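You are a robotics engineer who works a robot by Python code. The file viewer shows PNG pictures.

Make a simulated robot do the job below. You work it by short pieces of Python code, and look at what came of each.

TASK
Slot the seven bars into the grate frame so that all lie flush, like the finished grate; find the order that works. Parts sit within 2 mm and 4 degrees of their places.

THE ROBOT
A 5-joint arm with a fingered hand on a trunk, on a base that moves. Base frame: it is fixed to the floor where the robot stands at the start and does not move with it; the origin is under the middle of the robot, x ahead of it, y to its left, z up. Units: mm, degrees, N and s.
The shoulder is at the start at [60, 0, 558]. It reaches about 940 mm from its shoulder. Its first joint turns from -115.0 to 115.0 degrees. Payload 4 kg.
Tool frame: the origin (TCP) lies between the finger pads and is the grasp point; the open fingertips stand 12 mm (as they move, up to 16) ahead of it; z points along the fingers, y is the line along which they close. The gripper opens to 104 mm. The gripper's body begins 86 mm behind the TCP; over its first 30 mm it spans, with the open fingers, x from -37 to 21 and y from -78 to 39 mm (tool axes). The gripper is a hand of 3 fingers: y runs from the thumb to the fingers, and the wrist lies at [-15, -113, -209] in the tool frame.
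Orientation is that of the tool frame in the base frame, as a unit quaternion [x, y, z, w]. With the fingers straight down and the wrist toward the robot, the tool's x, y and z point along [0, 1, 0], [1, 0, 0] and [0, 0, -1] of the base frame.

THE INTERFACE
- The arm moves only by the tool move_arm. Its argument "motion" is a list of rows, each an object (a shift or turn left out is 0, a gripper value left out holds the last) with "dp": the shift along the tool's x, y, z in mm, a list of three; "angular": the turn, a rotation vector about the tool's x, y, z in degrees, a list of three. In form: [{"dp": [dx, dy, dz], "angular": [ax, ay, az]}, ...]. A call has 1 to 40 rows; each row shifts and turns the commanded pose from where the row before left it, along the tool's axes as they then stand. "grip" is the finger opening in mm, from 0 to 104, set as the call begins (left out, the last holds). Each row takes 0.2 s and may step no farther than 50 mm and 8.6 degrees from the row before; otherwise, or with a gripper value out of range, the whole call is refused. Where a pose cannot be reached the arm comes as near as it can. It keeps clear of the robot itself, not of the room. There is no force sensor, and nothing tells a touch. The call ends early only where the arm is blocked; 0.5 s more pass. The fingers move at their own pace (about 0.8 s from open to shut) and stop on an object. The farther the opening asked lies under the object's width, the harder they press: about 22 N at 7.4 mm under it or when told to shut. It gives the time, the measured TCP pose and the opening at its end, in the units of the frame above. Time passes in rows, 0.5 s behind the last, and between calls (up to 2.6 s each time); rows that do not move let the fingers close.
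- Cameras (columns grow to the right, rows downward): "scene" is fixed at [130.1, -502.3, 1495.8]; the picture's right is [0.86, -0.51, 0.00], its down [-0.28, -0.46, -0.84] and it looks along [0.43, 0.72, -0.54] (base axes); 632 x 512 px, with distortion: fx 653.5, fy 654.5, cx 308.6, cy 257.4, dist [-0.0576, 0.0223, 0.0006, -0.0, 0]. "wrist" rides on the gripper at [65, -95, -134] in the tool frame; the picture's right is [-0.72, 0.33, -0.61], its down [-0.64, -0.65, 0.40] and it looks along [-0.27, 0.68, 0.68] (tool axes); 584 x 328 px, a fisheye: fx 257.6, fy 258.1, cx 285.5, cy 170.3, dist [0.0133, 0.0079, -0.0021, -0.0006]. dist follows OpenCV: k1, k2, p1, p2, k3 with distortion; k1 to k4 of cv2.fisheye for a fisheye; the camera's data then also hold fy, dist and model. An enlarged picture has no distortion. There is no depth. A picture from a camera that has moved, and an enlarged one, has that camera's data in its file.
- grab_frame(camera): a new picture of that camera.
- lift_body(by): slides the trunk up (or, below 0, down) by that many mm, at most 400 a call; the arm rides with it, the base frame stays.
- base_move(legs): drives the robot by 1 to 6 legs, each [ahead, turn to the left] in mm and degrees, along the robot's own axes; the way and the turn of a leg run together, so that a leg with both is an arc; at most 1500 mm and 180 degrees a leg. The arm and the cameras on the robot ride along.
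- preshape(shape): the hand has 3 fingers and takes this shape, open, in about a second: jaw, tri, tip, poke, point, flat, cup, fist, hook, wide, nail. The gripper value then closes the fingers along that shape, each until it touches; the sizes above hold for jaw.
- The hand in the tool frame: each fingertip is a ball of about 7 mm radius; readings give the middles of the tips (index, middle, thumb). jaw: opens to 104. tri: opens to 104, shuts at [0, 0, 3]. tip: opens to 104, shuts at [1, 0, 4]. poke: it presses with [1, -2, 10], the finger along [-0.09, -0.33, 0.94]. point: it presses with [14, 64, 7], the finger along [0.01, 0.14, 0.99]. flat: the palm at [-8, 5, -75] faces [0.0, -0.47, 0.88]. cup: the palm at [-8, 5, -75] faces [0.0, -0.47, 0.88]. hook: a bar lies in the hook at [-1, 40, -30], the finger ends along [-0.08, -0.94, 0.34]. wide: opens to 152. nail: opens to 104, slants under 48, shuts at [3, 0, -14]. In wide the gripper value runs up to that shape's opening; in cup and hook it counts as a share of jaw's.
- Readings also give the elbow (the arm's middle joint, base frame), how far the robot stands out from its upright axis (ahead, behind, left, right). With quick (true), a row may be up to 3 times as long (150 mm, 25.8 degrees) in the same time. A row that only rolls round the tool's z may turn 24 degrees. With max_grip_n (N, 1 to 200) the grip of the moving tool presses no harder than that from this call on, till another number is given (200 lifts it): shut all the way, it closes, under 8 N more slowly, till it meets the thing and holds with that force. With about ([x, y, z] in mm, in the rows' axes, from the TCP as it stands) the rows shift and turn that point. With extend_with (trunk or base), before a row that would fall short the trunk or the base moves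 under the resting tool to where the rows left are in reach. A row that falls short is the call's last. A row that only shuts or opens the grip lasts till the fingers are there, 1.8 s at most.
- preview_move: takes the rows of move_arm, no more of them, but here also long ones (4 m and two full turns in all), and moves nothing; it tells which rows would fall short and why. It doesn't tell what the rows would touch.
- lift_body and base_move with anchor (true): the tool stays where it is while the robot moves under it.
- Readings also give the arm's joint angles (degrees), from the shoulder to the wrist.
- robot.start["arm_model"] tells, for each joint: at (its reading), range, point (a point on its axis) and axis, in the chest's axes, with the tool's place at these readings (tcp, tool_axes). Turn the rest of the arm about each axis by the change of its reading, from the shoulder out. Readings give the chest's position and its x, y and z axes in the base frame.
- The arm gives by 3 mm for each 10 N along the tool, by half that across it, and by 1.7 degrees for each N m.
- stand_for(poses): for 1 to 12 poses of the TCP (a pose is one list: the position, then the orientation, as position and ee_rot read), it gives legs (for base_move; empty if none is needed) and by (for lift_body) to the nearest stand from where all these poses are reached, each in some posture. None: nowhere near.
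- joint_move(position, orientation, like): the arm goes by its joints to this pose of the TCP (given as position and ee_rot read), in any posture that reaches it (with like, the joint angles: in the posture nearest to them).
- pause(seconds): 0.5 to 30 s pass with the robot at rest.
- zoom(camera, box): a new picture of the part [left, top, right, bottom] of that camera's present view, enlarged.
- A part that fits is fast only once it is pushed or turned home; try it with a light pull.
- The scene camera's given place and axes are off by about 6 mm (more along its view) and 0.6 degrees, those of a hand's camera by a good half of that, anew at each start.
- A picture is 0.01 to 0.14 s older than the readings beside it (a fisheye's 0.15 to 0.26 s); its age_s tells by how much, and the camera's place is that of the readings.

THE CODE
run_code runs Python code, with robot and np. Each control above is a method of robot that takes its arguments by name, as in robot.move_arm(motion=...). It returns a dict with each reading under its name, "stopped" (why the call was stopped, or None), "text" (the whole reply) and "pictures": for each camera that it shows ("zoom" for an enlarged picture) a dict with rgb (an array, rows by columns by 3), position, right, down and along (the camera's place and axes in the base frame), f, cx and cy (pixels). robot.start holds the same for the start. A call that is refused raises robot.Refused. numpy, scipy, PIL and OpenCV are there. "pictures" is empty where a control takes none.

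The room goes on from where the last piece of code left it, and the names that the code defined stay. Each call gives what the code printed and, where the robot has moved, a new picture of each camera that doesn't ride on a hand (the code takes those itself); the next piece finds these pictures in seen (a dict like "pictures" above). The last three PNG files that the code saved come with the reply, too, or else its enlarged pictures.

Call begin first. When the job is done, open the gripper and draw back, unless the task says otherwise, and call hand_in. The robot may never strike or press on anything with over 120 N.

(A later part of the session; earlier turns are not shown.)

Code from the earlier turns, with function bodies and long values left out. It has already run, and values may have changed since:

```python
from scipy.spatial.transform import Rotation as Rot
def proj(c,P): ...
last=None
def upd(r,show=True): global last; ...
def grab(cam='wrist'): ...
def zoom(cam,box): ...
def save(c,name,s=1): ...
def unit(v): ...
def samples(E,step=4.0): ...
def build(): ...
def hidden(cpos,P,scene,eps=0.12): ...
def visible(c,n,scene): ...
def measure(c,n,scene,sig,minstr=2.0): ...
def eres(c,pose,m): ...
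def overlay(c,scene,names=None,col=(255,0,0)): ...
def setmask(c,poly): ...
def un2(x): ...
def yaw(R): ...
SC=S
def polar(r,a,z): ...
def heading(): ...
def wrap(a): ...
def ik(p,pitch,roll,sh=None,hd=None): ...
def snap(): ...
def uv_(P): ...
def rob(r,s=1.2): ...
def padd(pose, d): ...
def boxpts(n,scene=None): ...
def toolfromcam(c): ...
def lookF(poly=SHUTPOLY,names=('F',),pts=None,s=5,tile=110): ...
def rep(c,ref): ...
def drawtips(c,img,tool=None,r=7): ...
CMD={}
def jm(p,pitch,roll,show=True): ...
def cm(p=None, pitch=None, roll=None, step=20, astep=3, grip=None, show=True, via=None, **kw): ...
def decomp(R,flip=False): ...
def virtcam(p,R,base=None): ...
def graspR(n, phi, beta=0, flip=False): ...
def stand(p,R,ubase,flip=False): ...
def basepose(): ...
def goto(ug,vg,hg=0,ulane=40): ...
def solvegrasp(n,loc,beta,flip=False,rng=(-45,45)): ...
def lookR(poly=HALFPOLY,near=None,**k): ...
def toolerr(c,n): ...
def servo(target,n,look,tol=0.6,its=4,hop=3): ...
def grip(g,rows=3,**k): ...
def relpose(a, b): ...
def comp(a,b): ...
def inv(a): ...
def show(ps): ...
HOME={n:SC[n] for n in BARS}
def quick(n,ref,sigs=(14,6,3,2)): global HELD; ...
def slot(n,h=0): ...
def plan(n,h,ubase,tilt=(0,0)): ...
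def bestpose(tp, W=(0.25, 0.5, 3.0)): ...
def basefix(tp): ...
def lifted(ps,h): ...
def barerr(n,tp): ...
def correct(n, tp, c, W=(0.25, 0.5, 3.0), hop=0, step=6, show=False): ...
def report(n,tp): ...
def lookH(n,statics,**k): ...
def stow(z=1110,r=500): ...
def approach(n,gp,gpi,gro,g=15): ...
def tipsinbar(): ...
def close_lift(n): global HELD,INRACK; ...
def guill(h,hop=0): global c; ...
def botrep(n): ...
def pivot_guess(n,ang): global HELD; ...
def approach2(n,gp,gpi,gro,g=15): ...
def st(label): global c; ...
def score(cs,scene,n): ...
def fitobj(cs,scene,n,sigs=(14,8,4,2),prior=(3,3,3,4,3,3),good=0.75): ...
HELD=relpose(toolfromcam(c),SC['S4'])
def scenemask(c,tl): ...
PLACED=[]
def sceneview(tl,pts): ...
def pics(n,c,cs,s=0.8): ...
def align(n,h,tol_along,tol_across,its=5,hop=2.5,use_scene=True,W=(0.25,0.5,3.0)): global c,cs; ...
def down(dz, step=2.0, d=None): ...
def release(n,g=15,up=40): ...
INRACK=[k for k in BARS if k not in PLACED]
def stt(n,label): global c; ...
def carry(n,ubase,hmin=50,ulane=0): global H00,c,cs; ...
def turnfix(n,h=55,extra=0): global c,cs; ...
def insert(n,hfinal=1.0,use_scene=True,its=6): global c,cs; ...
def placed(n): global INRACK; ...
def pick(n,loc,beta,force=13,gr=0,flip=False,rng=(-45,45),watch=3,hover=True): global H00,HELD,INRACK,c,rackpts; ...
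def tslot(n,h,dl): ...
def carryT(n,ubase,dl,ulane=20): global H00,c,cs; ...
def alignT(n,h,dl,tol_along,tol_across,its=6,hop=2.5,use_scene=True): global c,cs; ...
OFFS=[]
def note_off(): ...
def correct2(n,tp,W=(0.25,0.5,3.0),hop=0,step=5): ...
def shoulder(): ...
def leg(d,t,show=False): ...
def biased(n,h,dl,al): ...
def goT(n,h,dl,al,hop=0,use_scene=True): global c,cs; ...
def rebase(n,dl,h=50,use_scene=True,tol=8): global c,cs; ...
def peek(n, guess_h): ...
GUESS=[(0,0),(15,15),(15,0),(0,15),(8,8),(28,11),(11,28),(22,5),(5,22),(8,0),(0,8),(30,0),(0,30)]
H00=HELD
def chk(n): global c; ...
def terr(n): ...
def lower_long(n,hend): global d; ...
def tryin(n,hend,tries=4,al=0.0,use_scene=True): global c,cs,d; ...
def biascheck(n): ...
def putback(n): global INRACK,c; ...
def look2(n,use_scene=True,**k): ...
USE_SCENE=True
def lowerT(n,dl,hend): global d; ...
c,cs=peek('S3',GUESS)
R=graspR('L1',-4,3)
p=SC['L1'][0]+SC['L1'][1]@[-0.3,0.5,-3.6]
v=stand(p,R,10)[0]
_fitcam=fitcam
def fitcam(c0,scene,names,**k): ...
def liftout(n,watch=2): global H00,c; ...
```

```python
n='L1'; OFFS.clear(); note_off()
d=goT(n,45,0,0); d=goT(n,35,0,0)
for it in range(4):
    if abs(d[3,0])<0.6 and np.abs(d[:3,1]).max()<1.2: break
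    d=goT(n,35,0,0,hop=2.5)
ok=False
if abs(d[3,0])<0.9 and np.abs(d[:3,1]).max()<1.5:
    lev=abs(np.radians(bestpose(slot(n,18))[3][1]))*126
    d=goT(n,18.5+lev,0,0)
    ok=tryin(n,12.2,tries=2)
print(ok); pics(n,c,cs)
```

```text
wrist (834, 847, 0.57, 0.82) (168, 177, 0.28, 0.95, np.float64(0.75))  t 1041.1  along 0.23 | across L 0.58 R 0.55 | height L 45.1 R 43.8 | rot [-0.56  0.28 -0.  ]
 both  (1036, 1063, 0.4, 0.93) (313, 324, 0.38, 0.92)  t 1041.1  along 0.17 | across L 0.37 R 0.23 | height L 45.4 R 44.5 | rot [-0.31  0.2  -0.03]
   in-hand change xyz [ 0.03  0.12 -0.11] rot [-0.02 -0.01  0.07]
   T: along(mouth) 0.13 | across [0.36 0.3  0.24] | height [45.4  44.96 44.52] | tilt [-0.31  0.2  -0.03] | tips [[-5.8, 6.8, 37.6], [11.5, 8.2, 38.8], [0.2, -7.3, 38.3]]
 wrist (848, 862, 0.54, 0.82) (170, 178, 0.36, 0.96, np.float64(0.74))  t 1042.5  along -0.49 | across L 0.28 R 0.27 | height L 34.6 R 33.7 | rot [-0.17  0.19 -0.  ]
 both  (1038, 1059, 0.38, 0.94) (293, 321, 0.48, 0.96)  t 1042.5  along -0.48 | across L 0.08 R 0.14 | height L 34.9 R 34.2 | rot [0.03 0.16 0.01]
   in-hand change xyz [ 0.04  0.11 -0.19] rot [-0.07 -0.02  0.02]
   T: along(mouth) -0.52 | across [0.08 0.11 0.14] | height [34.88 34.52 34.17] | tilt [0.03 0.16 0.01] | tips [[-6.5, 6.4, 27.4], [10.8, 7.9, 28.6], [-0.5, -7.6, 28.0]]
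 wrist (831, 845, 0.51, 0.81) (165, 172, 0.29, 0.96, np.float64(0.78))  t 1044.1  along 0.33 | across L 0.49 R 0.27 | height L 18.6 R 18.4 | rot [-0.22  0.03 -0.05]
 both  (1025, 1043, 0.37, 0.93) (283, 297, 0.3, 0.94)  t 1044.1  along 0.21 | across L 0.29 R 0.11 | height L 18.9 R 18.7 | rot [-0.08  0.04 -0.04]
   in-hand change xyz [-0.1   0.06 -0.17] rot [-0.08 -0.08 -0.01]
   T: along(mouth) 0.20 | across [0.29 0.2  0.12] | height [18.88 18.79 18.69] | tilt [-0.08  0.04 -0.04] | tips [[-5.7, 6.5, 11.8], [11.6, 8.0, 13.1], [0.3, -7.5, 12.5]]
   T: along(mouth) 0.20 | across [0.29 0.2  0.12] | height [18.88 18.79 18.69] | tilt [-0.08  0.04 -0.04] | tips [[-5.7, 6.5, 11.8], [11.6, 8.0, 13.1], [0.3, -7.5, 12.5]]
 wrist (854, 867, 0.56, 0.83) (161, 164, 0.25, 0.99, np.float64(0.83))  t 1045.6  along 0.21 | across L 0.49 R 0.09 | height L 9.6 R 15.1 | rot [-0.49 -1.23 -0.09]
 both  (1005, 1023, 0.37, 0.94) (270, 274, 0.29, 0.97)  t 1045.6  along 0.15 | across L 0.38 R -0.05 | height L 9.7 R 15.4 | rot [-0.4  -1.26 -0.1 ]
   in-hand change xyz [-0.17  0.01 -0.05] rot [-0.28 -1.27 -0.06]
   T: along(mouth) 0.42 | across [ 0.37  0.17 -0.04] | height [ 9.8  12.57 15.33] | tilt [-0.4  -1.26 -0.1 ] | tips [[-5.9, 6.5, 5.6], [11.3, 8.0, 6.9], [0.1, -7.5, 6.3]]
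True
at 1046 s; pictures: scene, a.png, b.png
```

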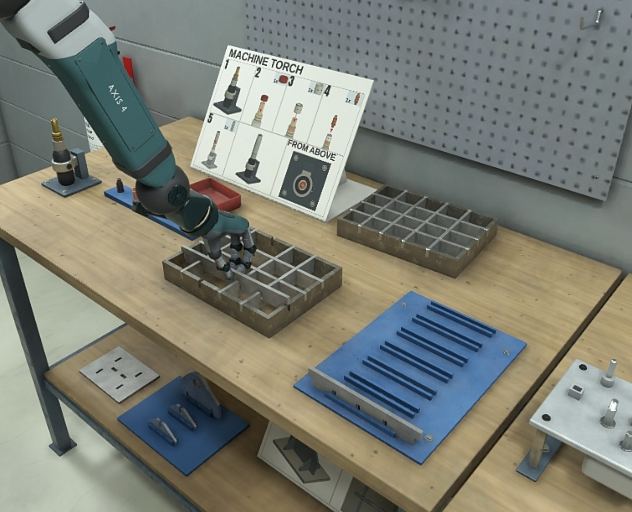

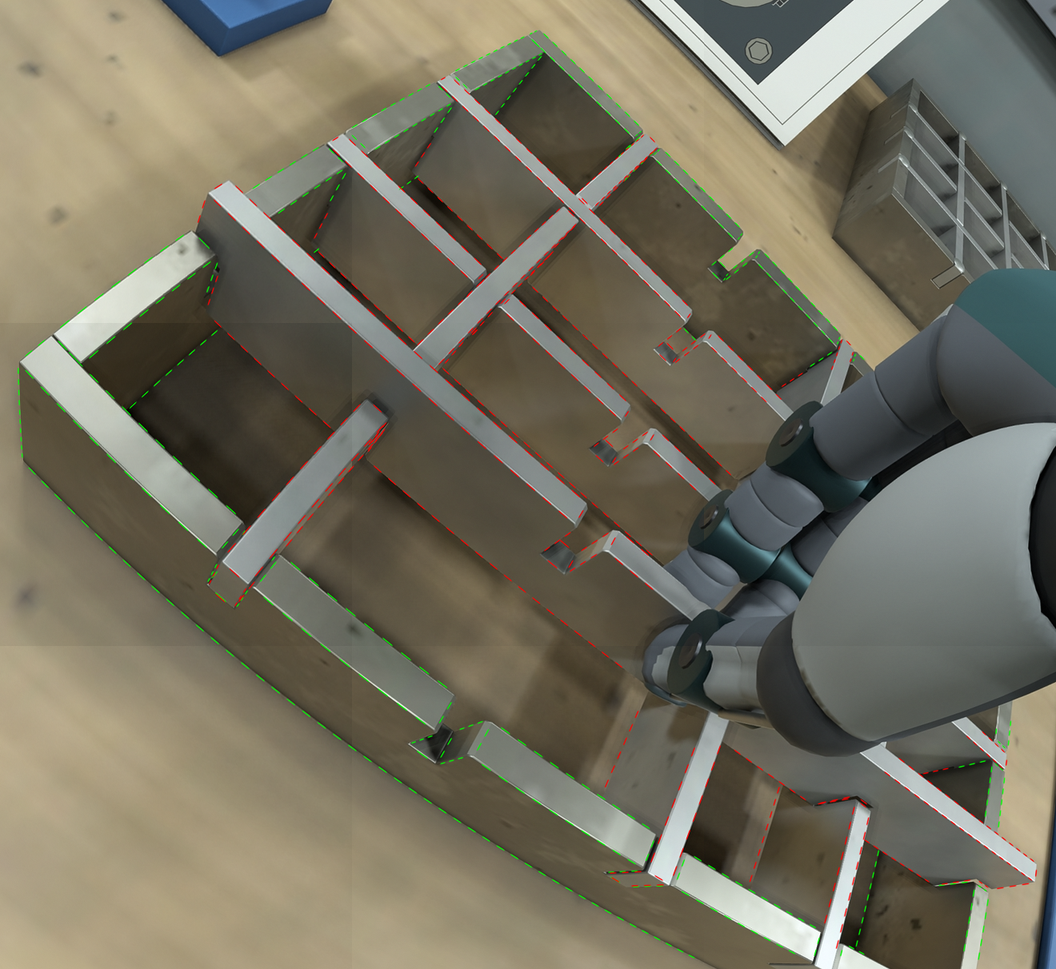

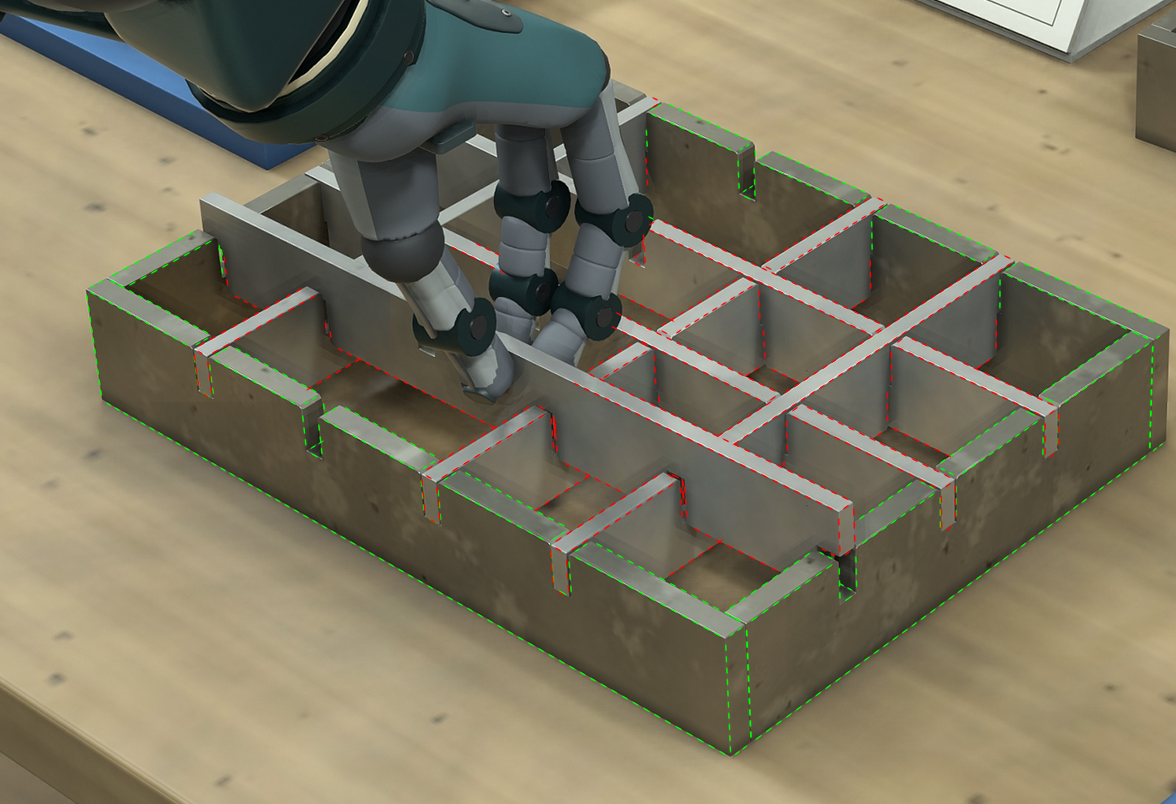

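```python
c,cs=look2('L1'); d=terr('L1'); pics('L1',c,cs,1.0); print(GUESS, CMD, USE_SCENE)
```

```text
wrist (853, 867, 0.56, 0.82) (162, 164, 0.26, 0.99, np.float64(0.84))  t 1046.1  along 0.17 | across L 0.57 R 0.07 | height L 9.5 R 15.2 | rot [-0.47 -1.25 -0.11]
 both  (1007, 1023, 0.37, 0.94) (269, 274, 0.29, 0.98)  t 1046.1  along 0.11 | across L 0.44 R -0.04 | height L 9.6 R 15.4 | rot [-0.38 -1.28 -0.11]
   in-hand change xyz [-0.04  0.01  0.01] rot [ 0.   -0.02 -0.01]
   T: along(mouth) 0.38 | across [ 0.44  0.2  -0.04] | height [ 9.71 12.52 15.33] | tilt [-0.38 -1.28 -0.11] | tips [[-5.9, 6.5, 5.6], [11.3, 8.0, 6.8], [0.1, -7.5, 6.2]]
[(0, 0), (15, 15), (15, 0), (0, 15), (8, 8), (28, 11), (11, 28), (22, 5), (5, 22), (8, 0), (0, 8), (30, 0), (0, 30)] {'p': array([481.94, 367.62, 870.1 ]), 'R': array([[-0.32,  0.95,  0.05],
       [ 0.95,  0.32, -0.03],
       [-0.04,  0.04, -1.  ]]), 'pitch': np.float64(140.73458378285147), 'roll': np.float64(-3.9570320747140415)} True
at 1046 s; pictures: scene, a.png, b.png
```

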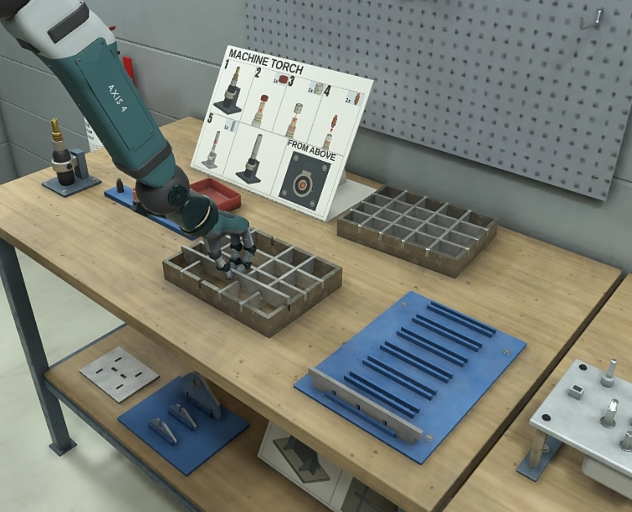

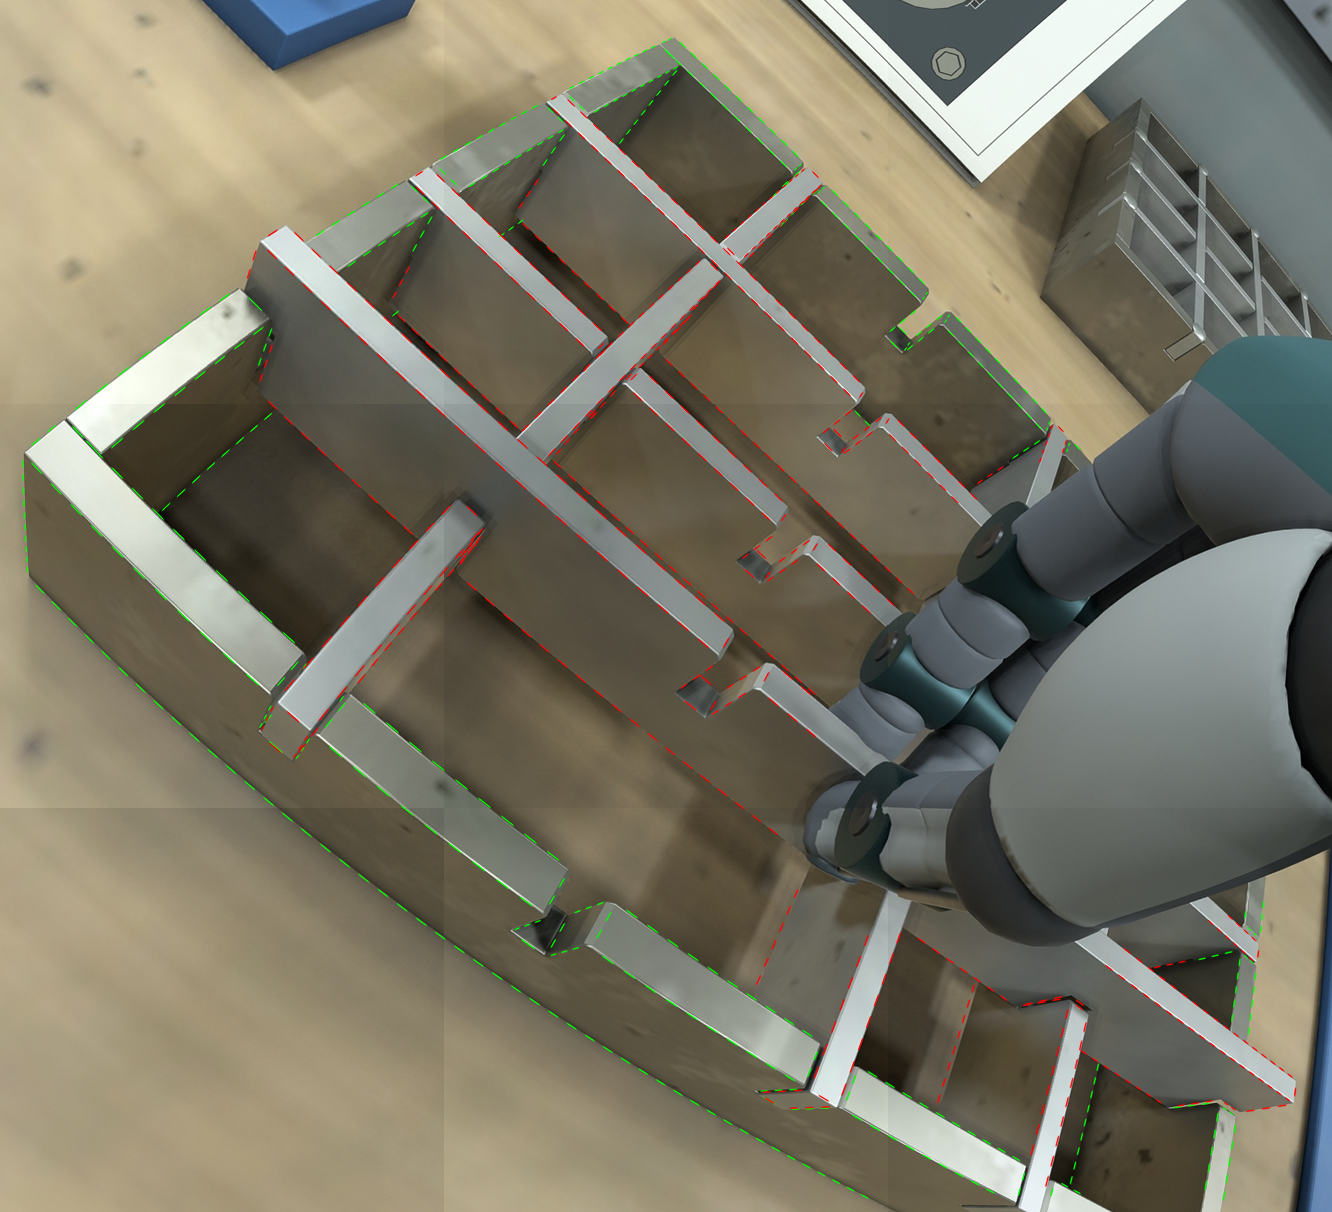

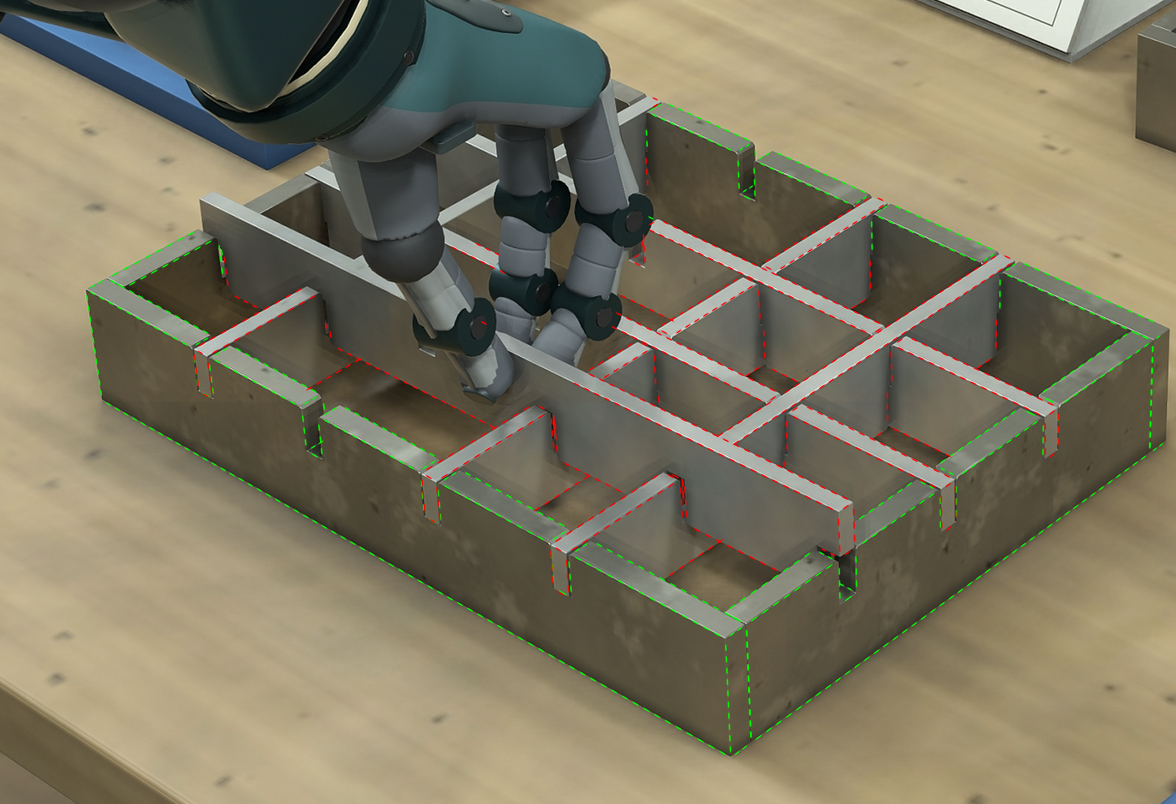

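```python
sl=slot('L1')
def zpt(cam,P,hw,name,s=1):
    g=grab(cam); uv=proj(g,P)[0]; H,W=g['rgb'].shape[:2]
    l=int(np.clip(uv[0]-hw,0,W-2*hw)); t=int(np.clip(uv[1]-hw*H/W,0,H-2*hw*H/W))
    Z=zoom(cam,[l,t,l+2*hw,t+2*hw*H/W]); save(Z,name,s); return Z
P=sl[0]+sl[1]@[100,0,5]
zpt('scene',P,40,'a.png',2); zpt('wrist',P,50,'b.png',2)
```

```text
at 1046 s; pictures: a.png, b.png
```

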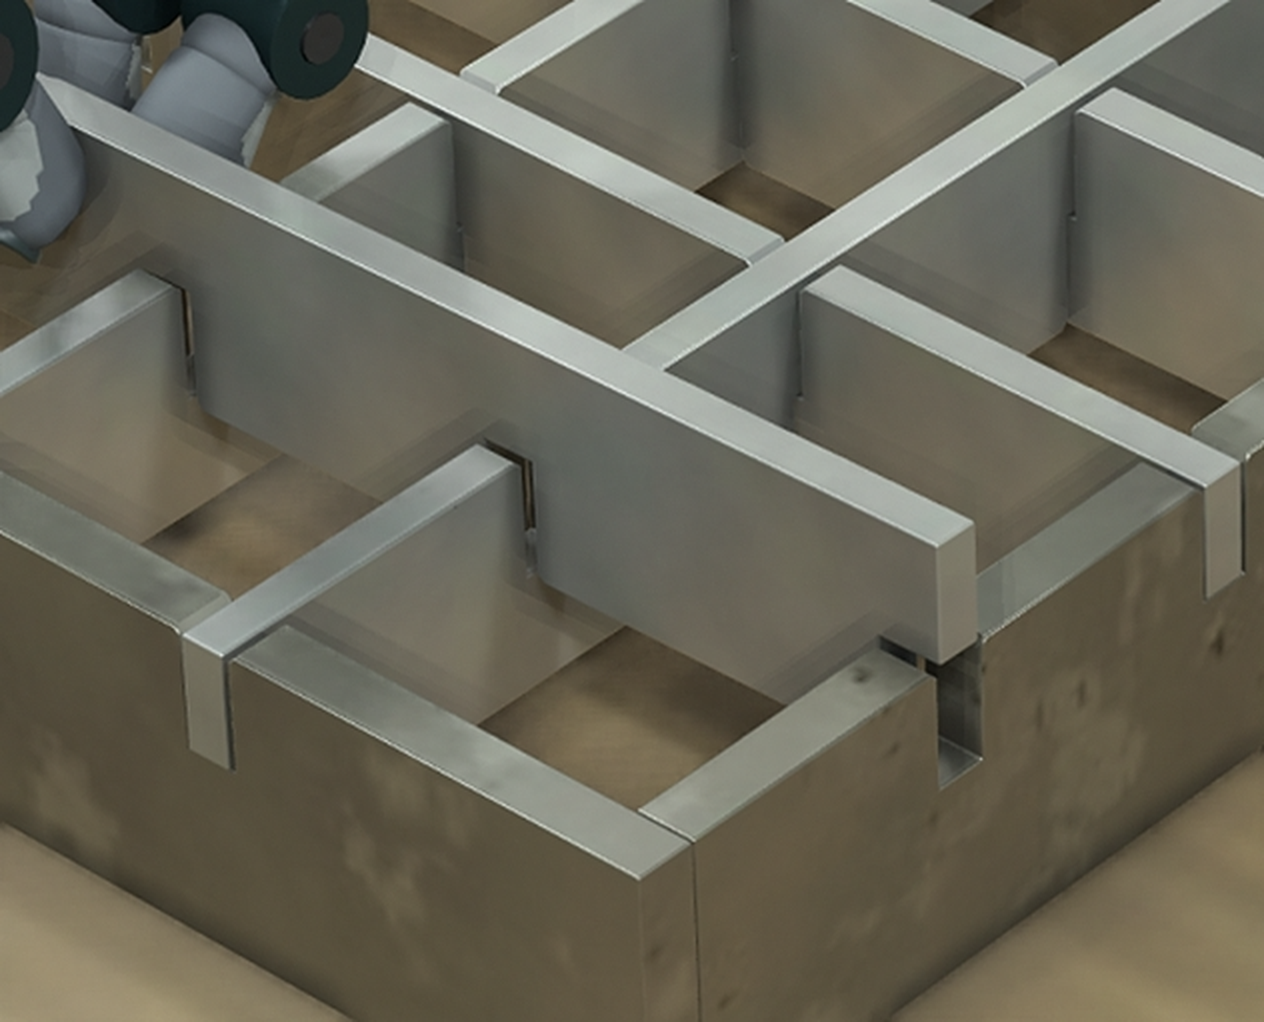

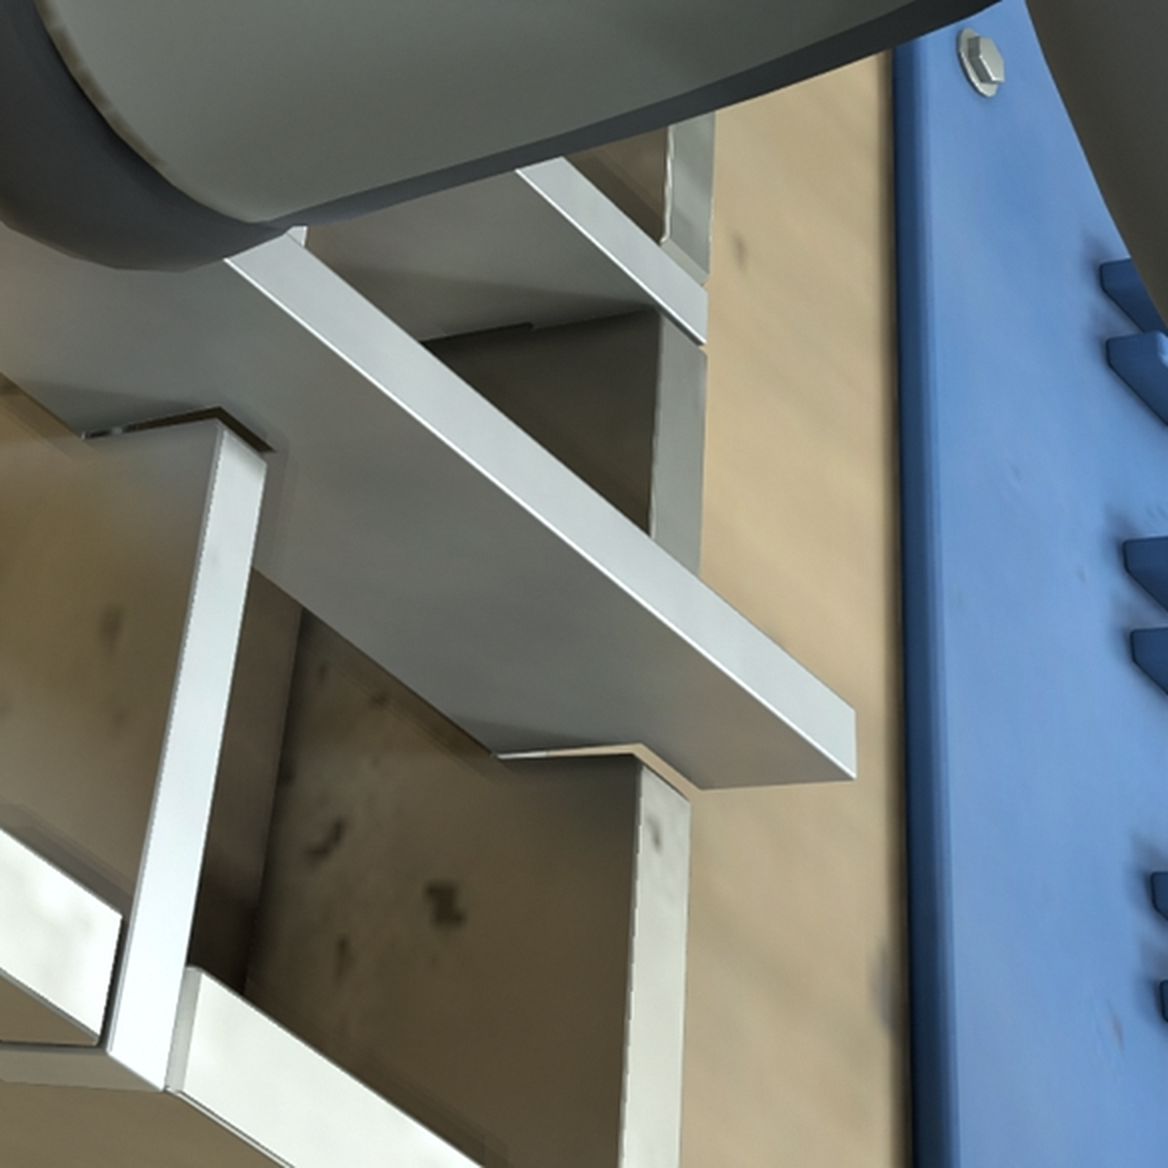

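```python
ed=slot('L1')[1][:,0]; print(ed)
cm(CMD['p']-1.1*ed,show=False); c,cs=look2('L1'); d=terr('L1')
P=sl[0]+sl[1]@[100,0,5]
zpt('scene',P,40,'a.png',2)
```

```text
[ 0.34 -0.94  0.  ]
 wrist (862, 873, 0.54, 0.82) (160, 162, 0.26, 0.96, np.float64(0.83))  t 1047.0  along -0.15 | across L 0.09 R -0.09 | height L 10.5 R 13.9 | rot [-0.24 -0.74 -0.04]
 both  (1004, 1019, 0.37, 0.93) (260, 269, 0.3, 0.95)  t 1047.0  along -0.22 | across L 0.01 R -0.25 | height L 10.6 R 14.2 | rot [-0.15 -0.8  -0.06]
   in-hand change xyz [ 0.24 -0.01 -0.04] rot [0.21 0.43 0.04]
   T: along(mouth) -0.05 | across [ 0.01 -0.12 -0.25] | height [10.67 12.43 14.18] | tilt [-0.15 -0.8  -0.06] | tips [[-6.4, 6.2, 5.5], [10.9, 7.6, 6.8], [-0.4, -7.9, 6.2]]
at 1047 s; pictures: scene, a.png
```

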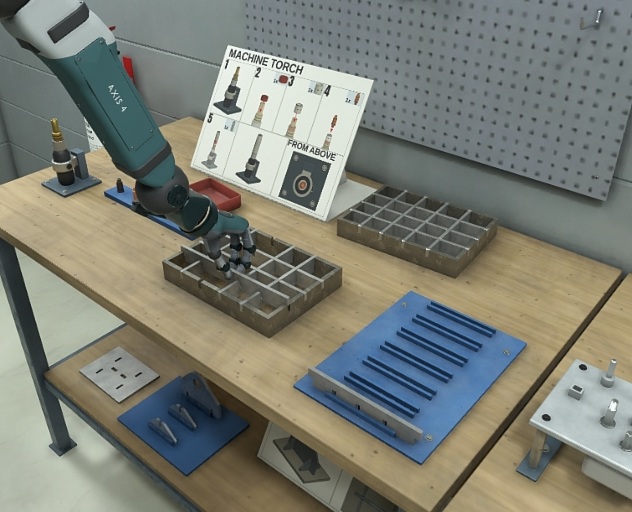

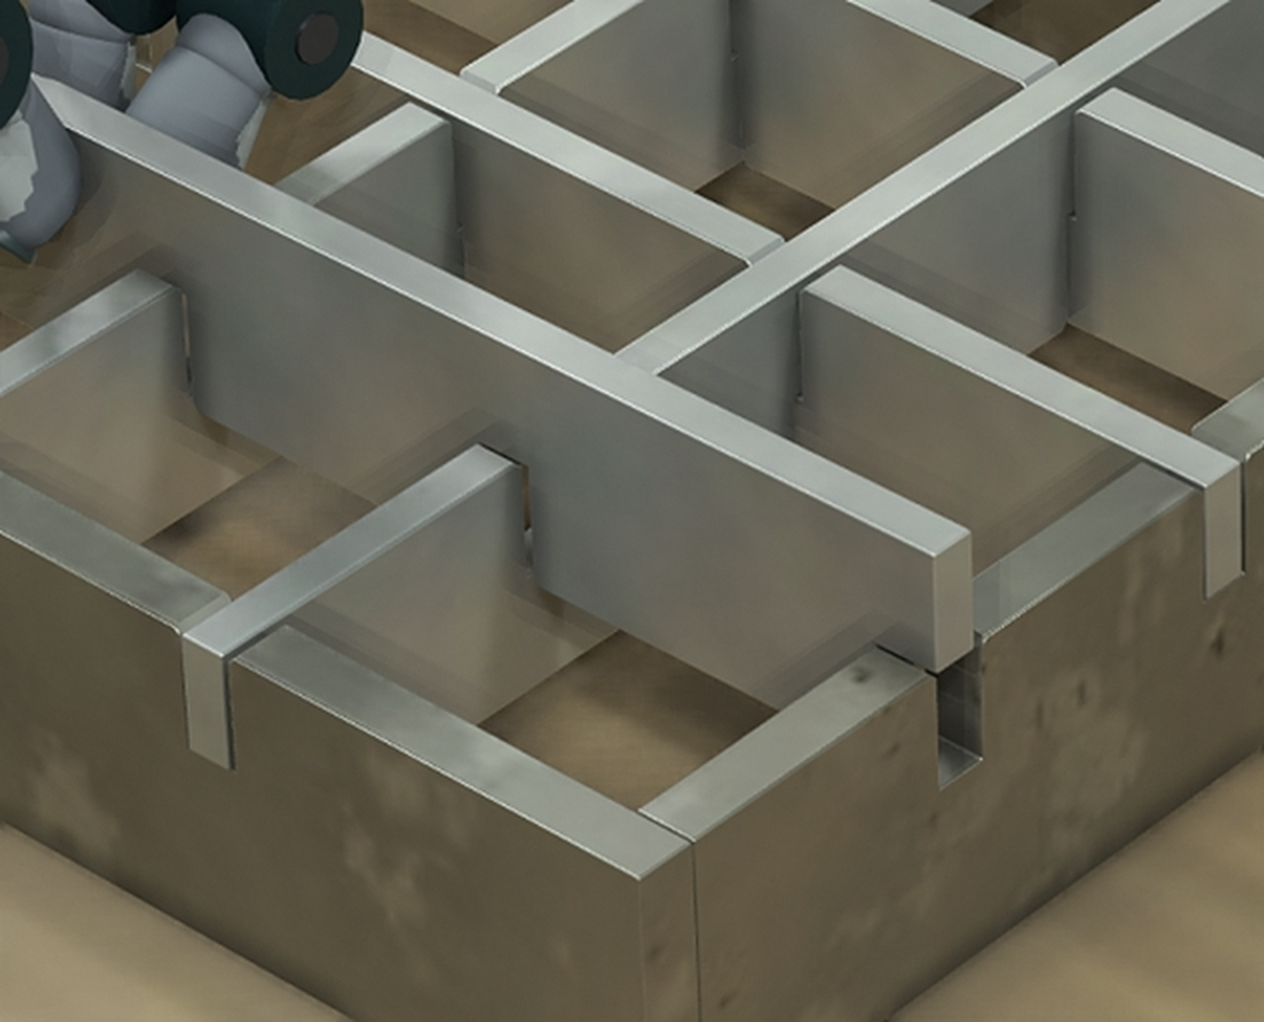

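```python
upd(robot.move_arm(motion=[{'dp':[0,0,0]}]*8,max_grip_n=1.2)); c,cs=peek('L1',GUESS); pics('L1',c,cs)
```

```text
t 1048.6 pos [481.5, 368.5, 871.8] grip 2.1 q [3.6, 41.8, 115.2, -16.2, -4.0] base [-101.0, 188.4, 19.0] chest [-98.8, 189.5, 1159.9] stop None
 peek 0.8 (250, 258, 0.28, 0.97)  t 1049.1  along -0.31 | across L 0.37 R -0.27 | height L -0.2 R 14.5 | rot [ 2.04 -3.26 -0.08]
at 1049 s; pictures: scene, a.png, b.png
```

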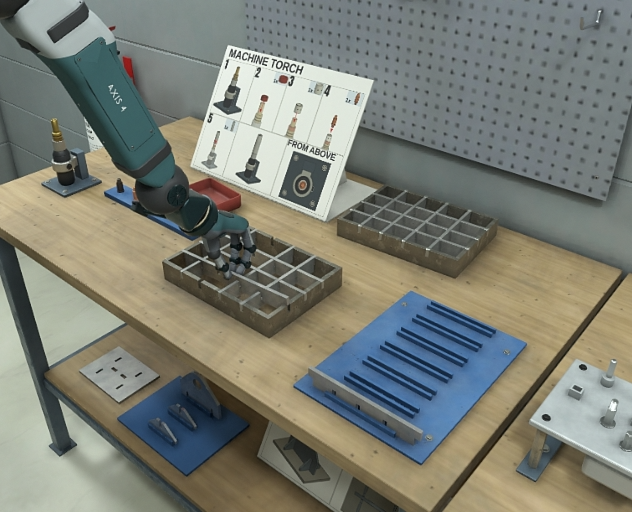

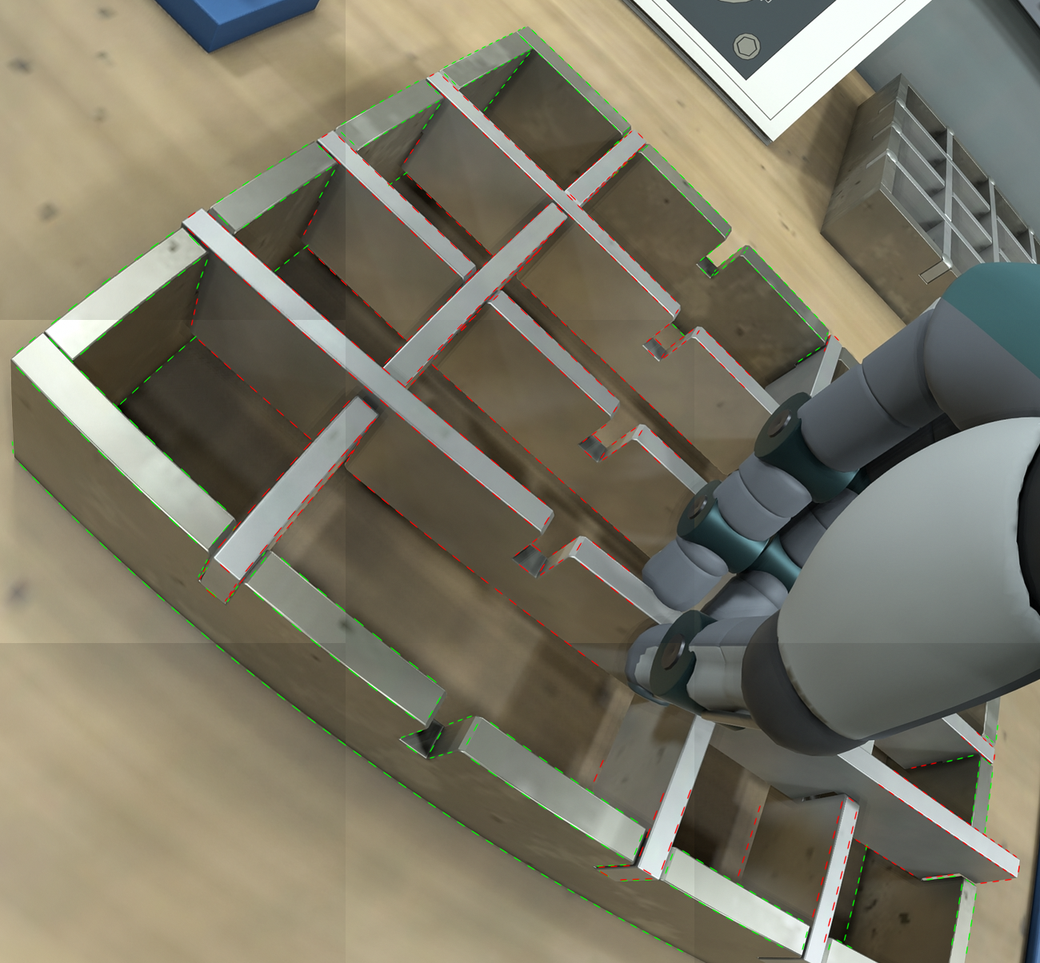

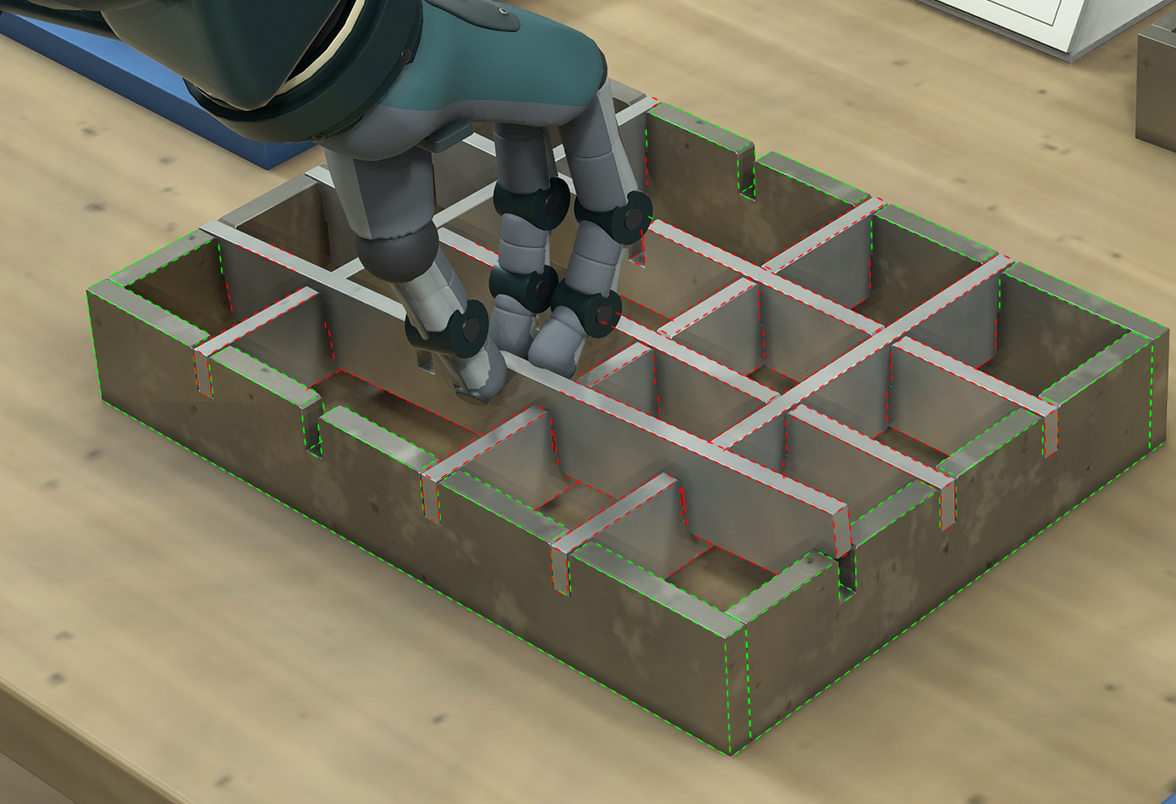

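```python
print(last['fingertips']); grip(18,3); c,cs=peek('L1',GUESS); pics('L1',c,cs)
P=sl[0]+sl[1]@[100,0,5]
zpt('scene',P,40,'b.png',2); zpt('wrist',P,50,'c.png',1.6)
```

```text
[[6.3, 8.5, 4.1], [-11.2, 9.2, 3.7], [0.0, -8.5, 3.3]]
t 1050.5 pos [482.2, 368.9, 871.2] grip 15.8 q [3.7, 41.8, 115.3, -16.3, -4.1] base [-101.0, 188.4, 19.0] chest [-99.0, 189.4, 1159.9] stop None
  tips [[6.3, 16.4, 4.0], [-11.0, 16.3, 5.1], [0.7, -17.1, 3.1]]
 peek 0.83 (251, 256, 0.24, 0.97)  t 1051.0  along 0.11 | across L 0.26 R -0.22 | height L -0.3 R -0.2 | rot [ 0.56 -0.03 -0.1 ]
at 1051 s; pictures: scene, a.png, b.png, c.png
```

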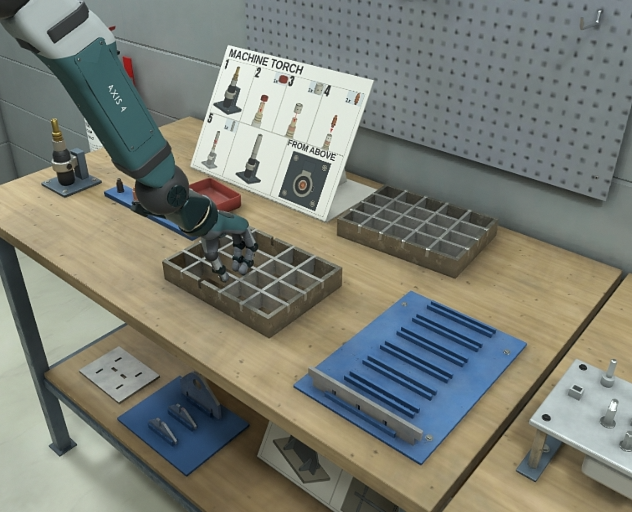

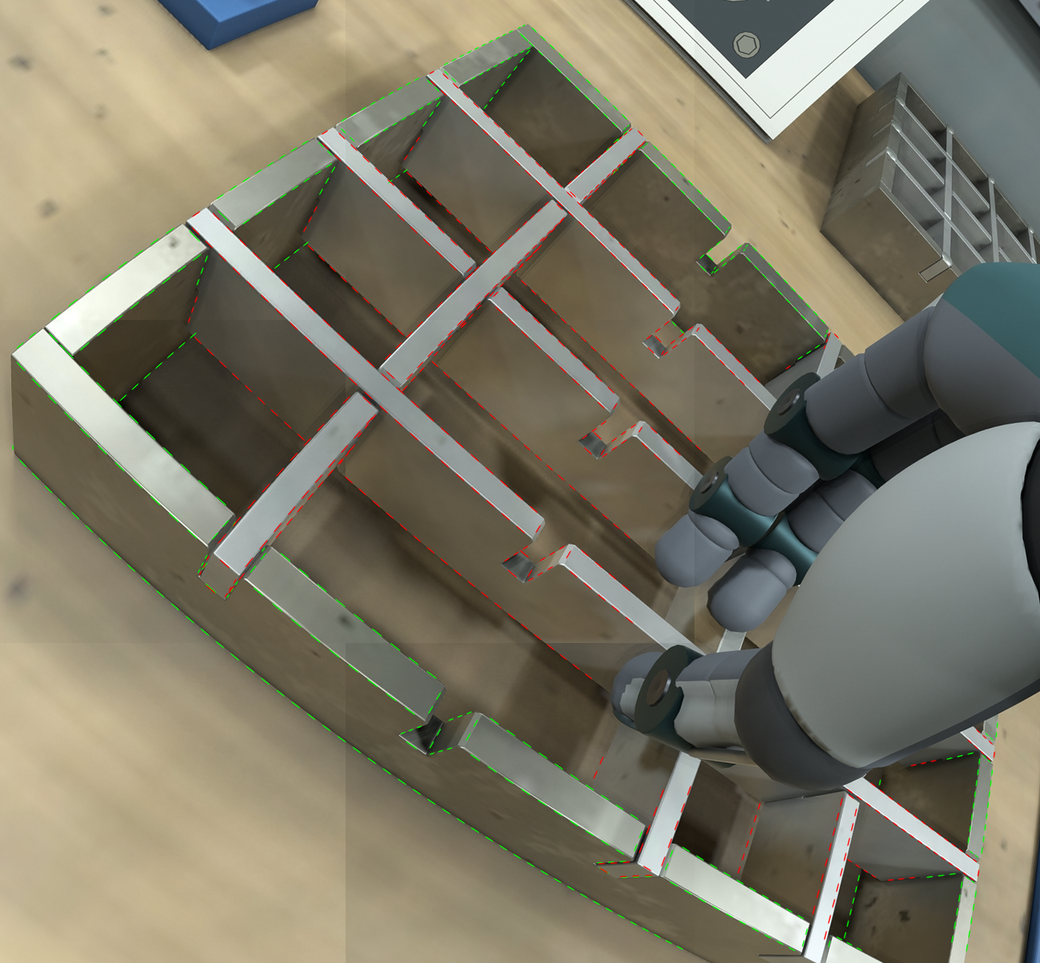

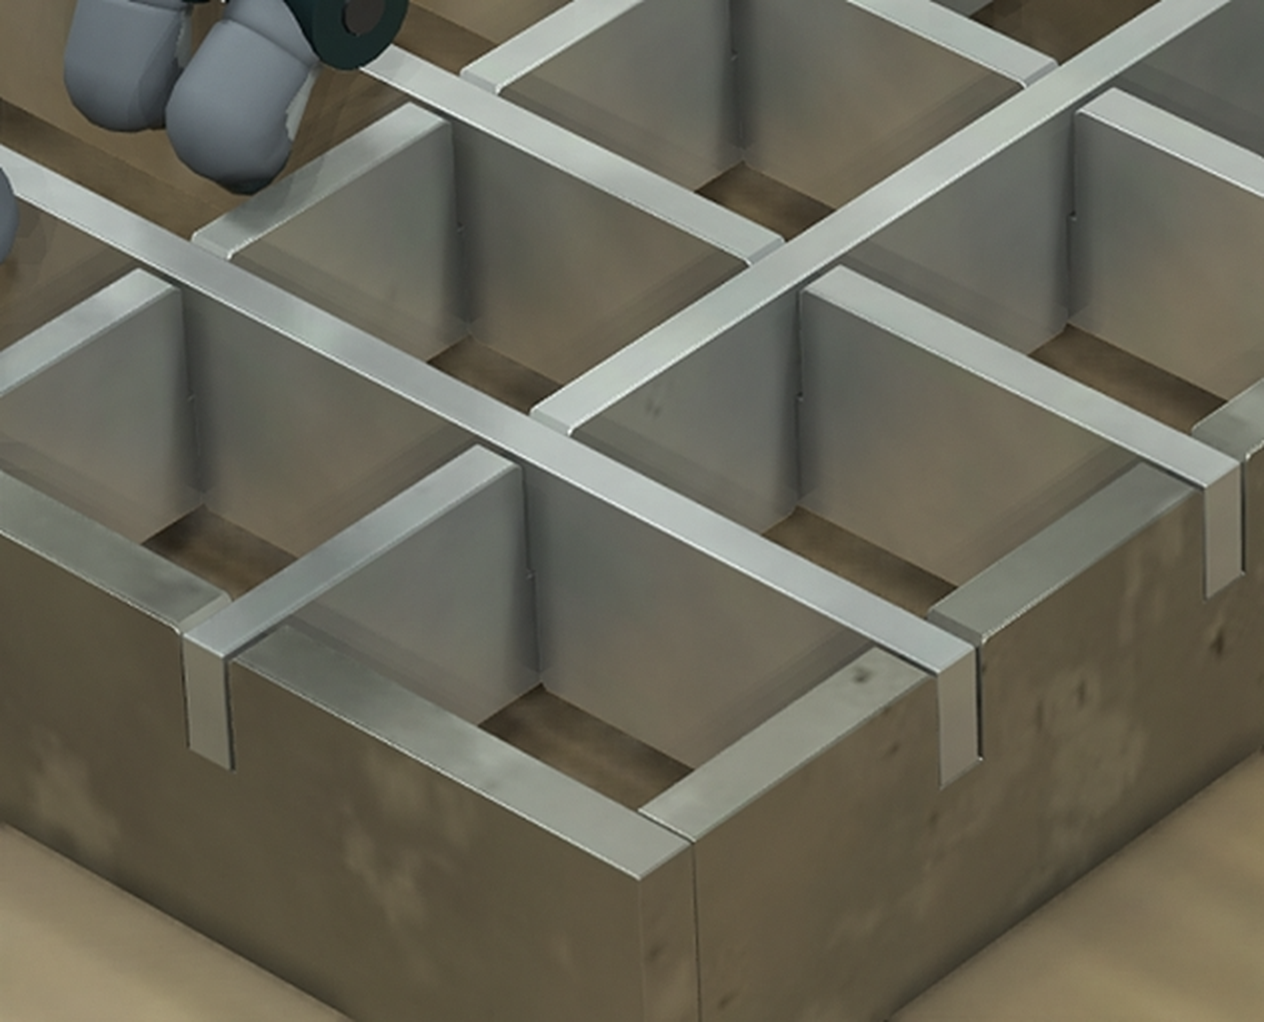

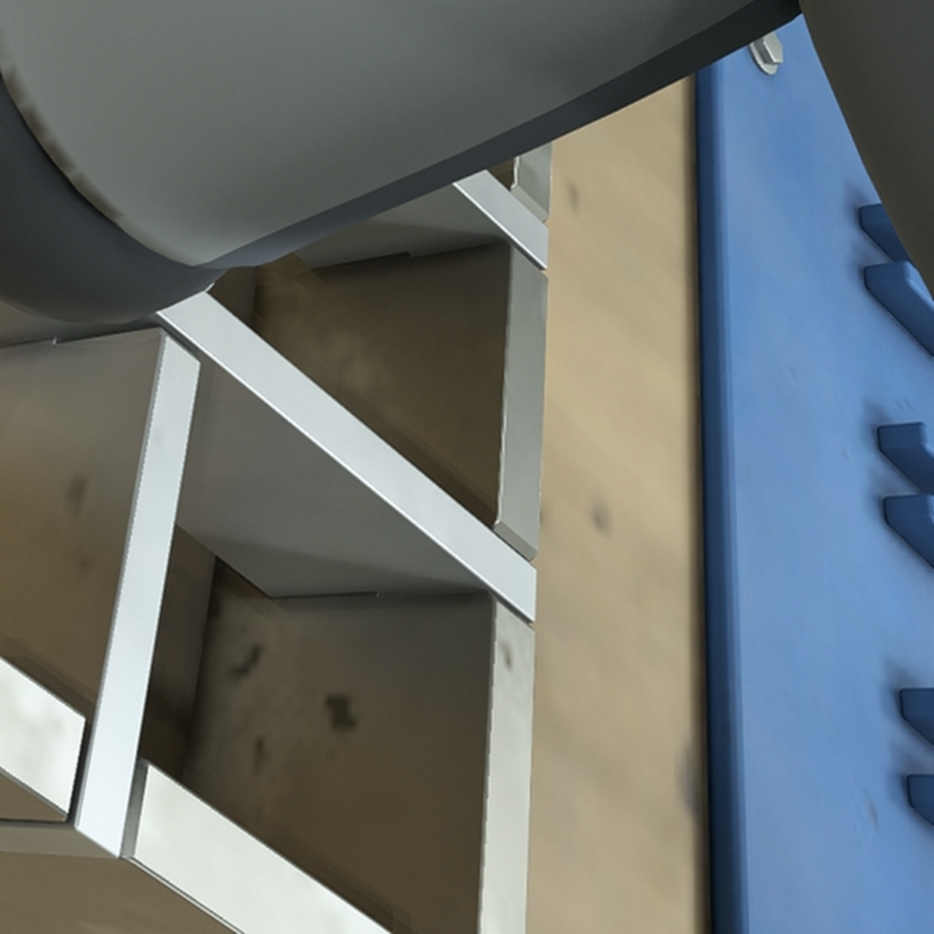

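```python
cm(CMD['p']+[0,0,40],step=8,show=False); placed('L1'); print(PLACED,INRACK)
cm([CMD['p'][0],CMD['p'][1],1090],step=20,show=False); cm(polar(480,heading()-10,1100),143,0,step=25,astep=4,show=False)
R=graspR('S1',-31.5,2); p=SC['S1'][0]+SC['S1'][1]@[-2.2,0.5,-6.2]
for ub in (-20,0,20,40): print(ub,stand(p,R,ub))
```

```text
['S4', 'L3', 'S2', 'L2', 'S3', 'L1'] ['S1']
-20 (np.float64(158.65906421926348), np.float64(-13.78690381093031), np.float64(131.50044463143755), np.float64(-44.23803913590882))
0 (np.float64(145.77641286414672), np.float64(-13.78690381093031), np.float64(131.50044463143755), np.float64(-44.23803913590882))
20 (np.float64(132.89376150902996), np.float64(-13.78690381093031), np.float64(131.50044463143755), np.float64(-44.23803913590882))
40 (np.float64(120.01111015391321), np.float64(-13.78690381093031), np.float64(131.50044463143755), np.float64(-44.23803913590882))
at 1056 s; pictures: scene
```

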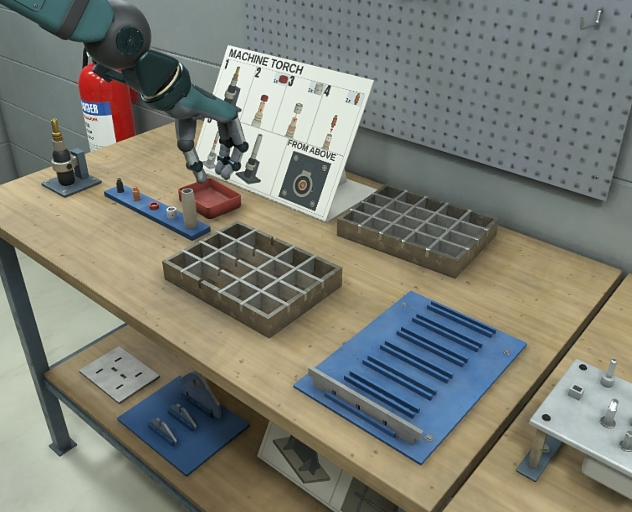

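```python
ub=0
v=stand(p,R,ub)[0]; goto(ub,v,0,ulane=ub-40)
print(solvegrasp('S1',[-2.2,0.5,-6.2],2,False,(-45,45)))
```

```text
lane [-40.  146.4 -97.4]
base at [ -0.1 145.9   0.8]
phi -31.6 az -32.9 pitch 131.4 roll -44.4 (array([ 33.68,  51.21, 111.74, -31.5 , -44.35]), np.True_) [array([ -5.6,  10.1, -12.6]), array([ 9.6, 10.7, -3.9]), array([ -1.1, -11. ,  -9.3])]
(array([513.73,  19.36, 850.46]), np.float64(131.44603302360244), np.float64(-44.35042740078851))
at 1067 s; pictures: scene
```

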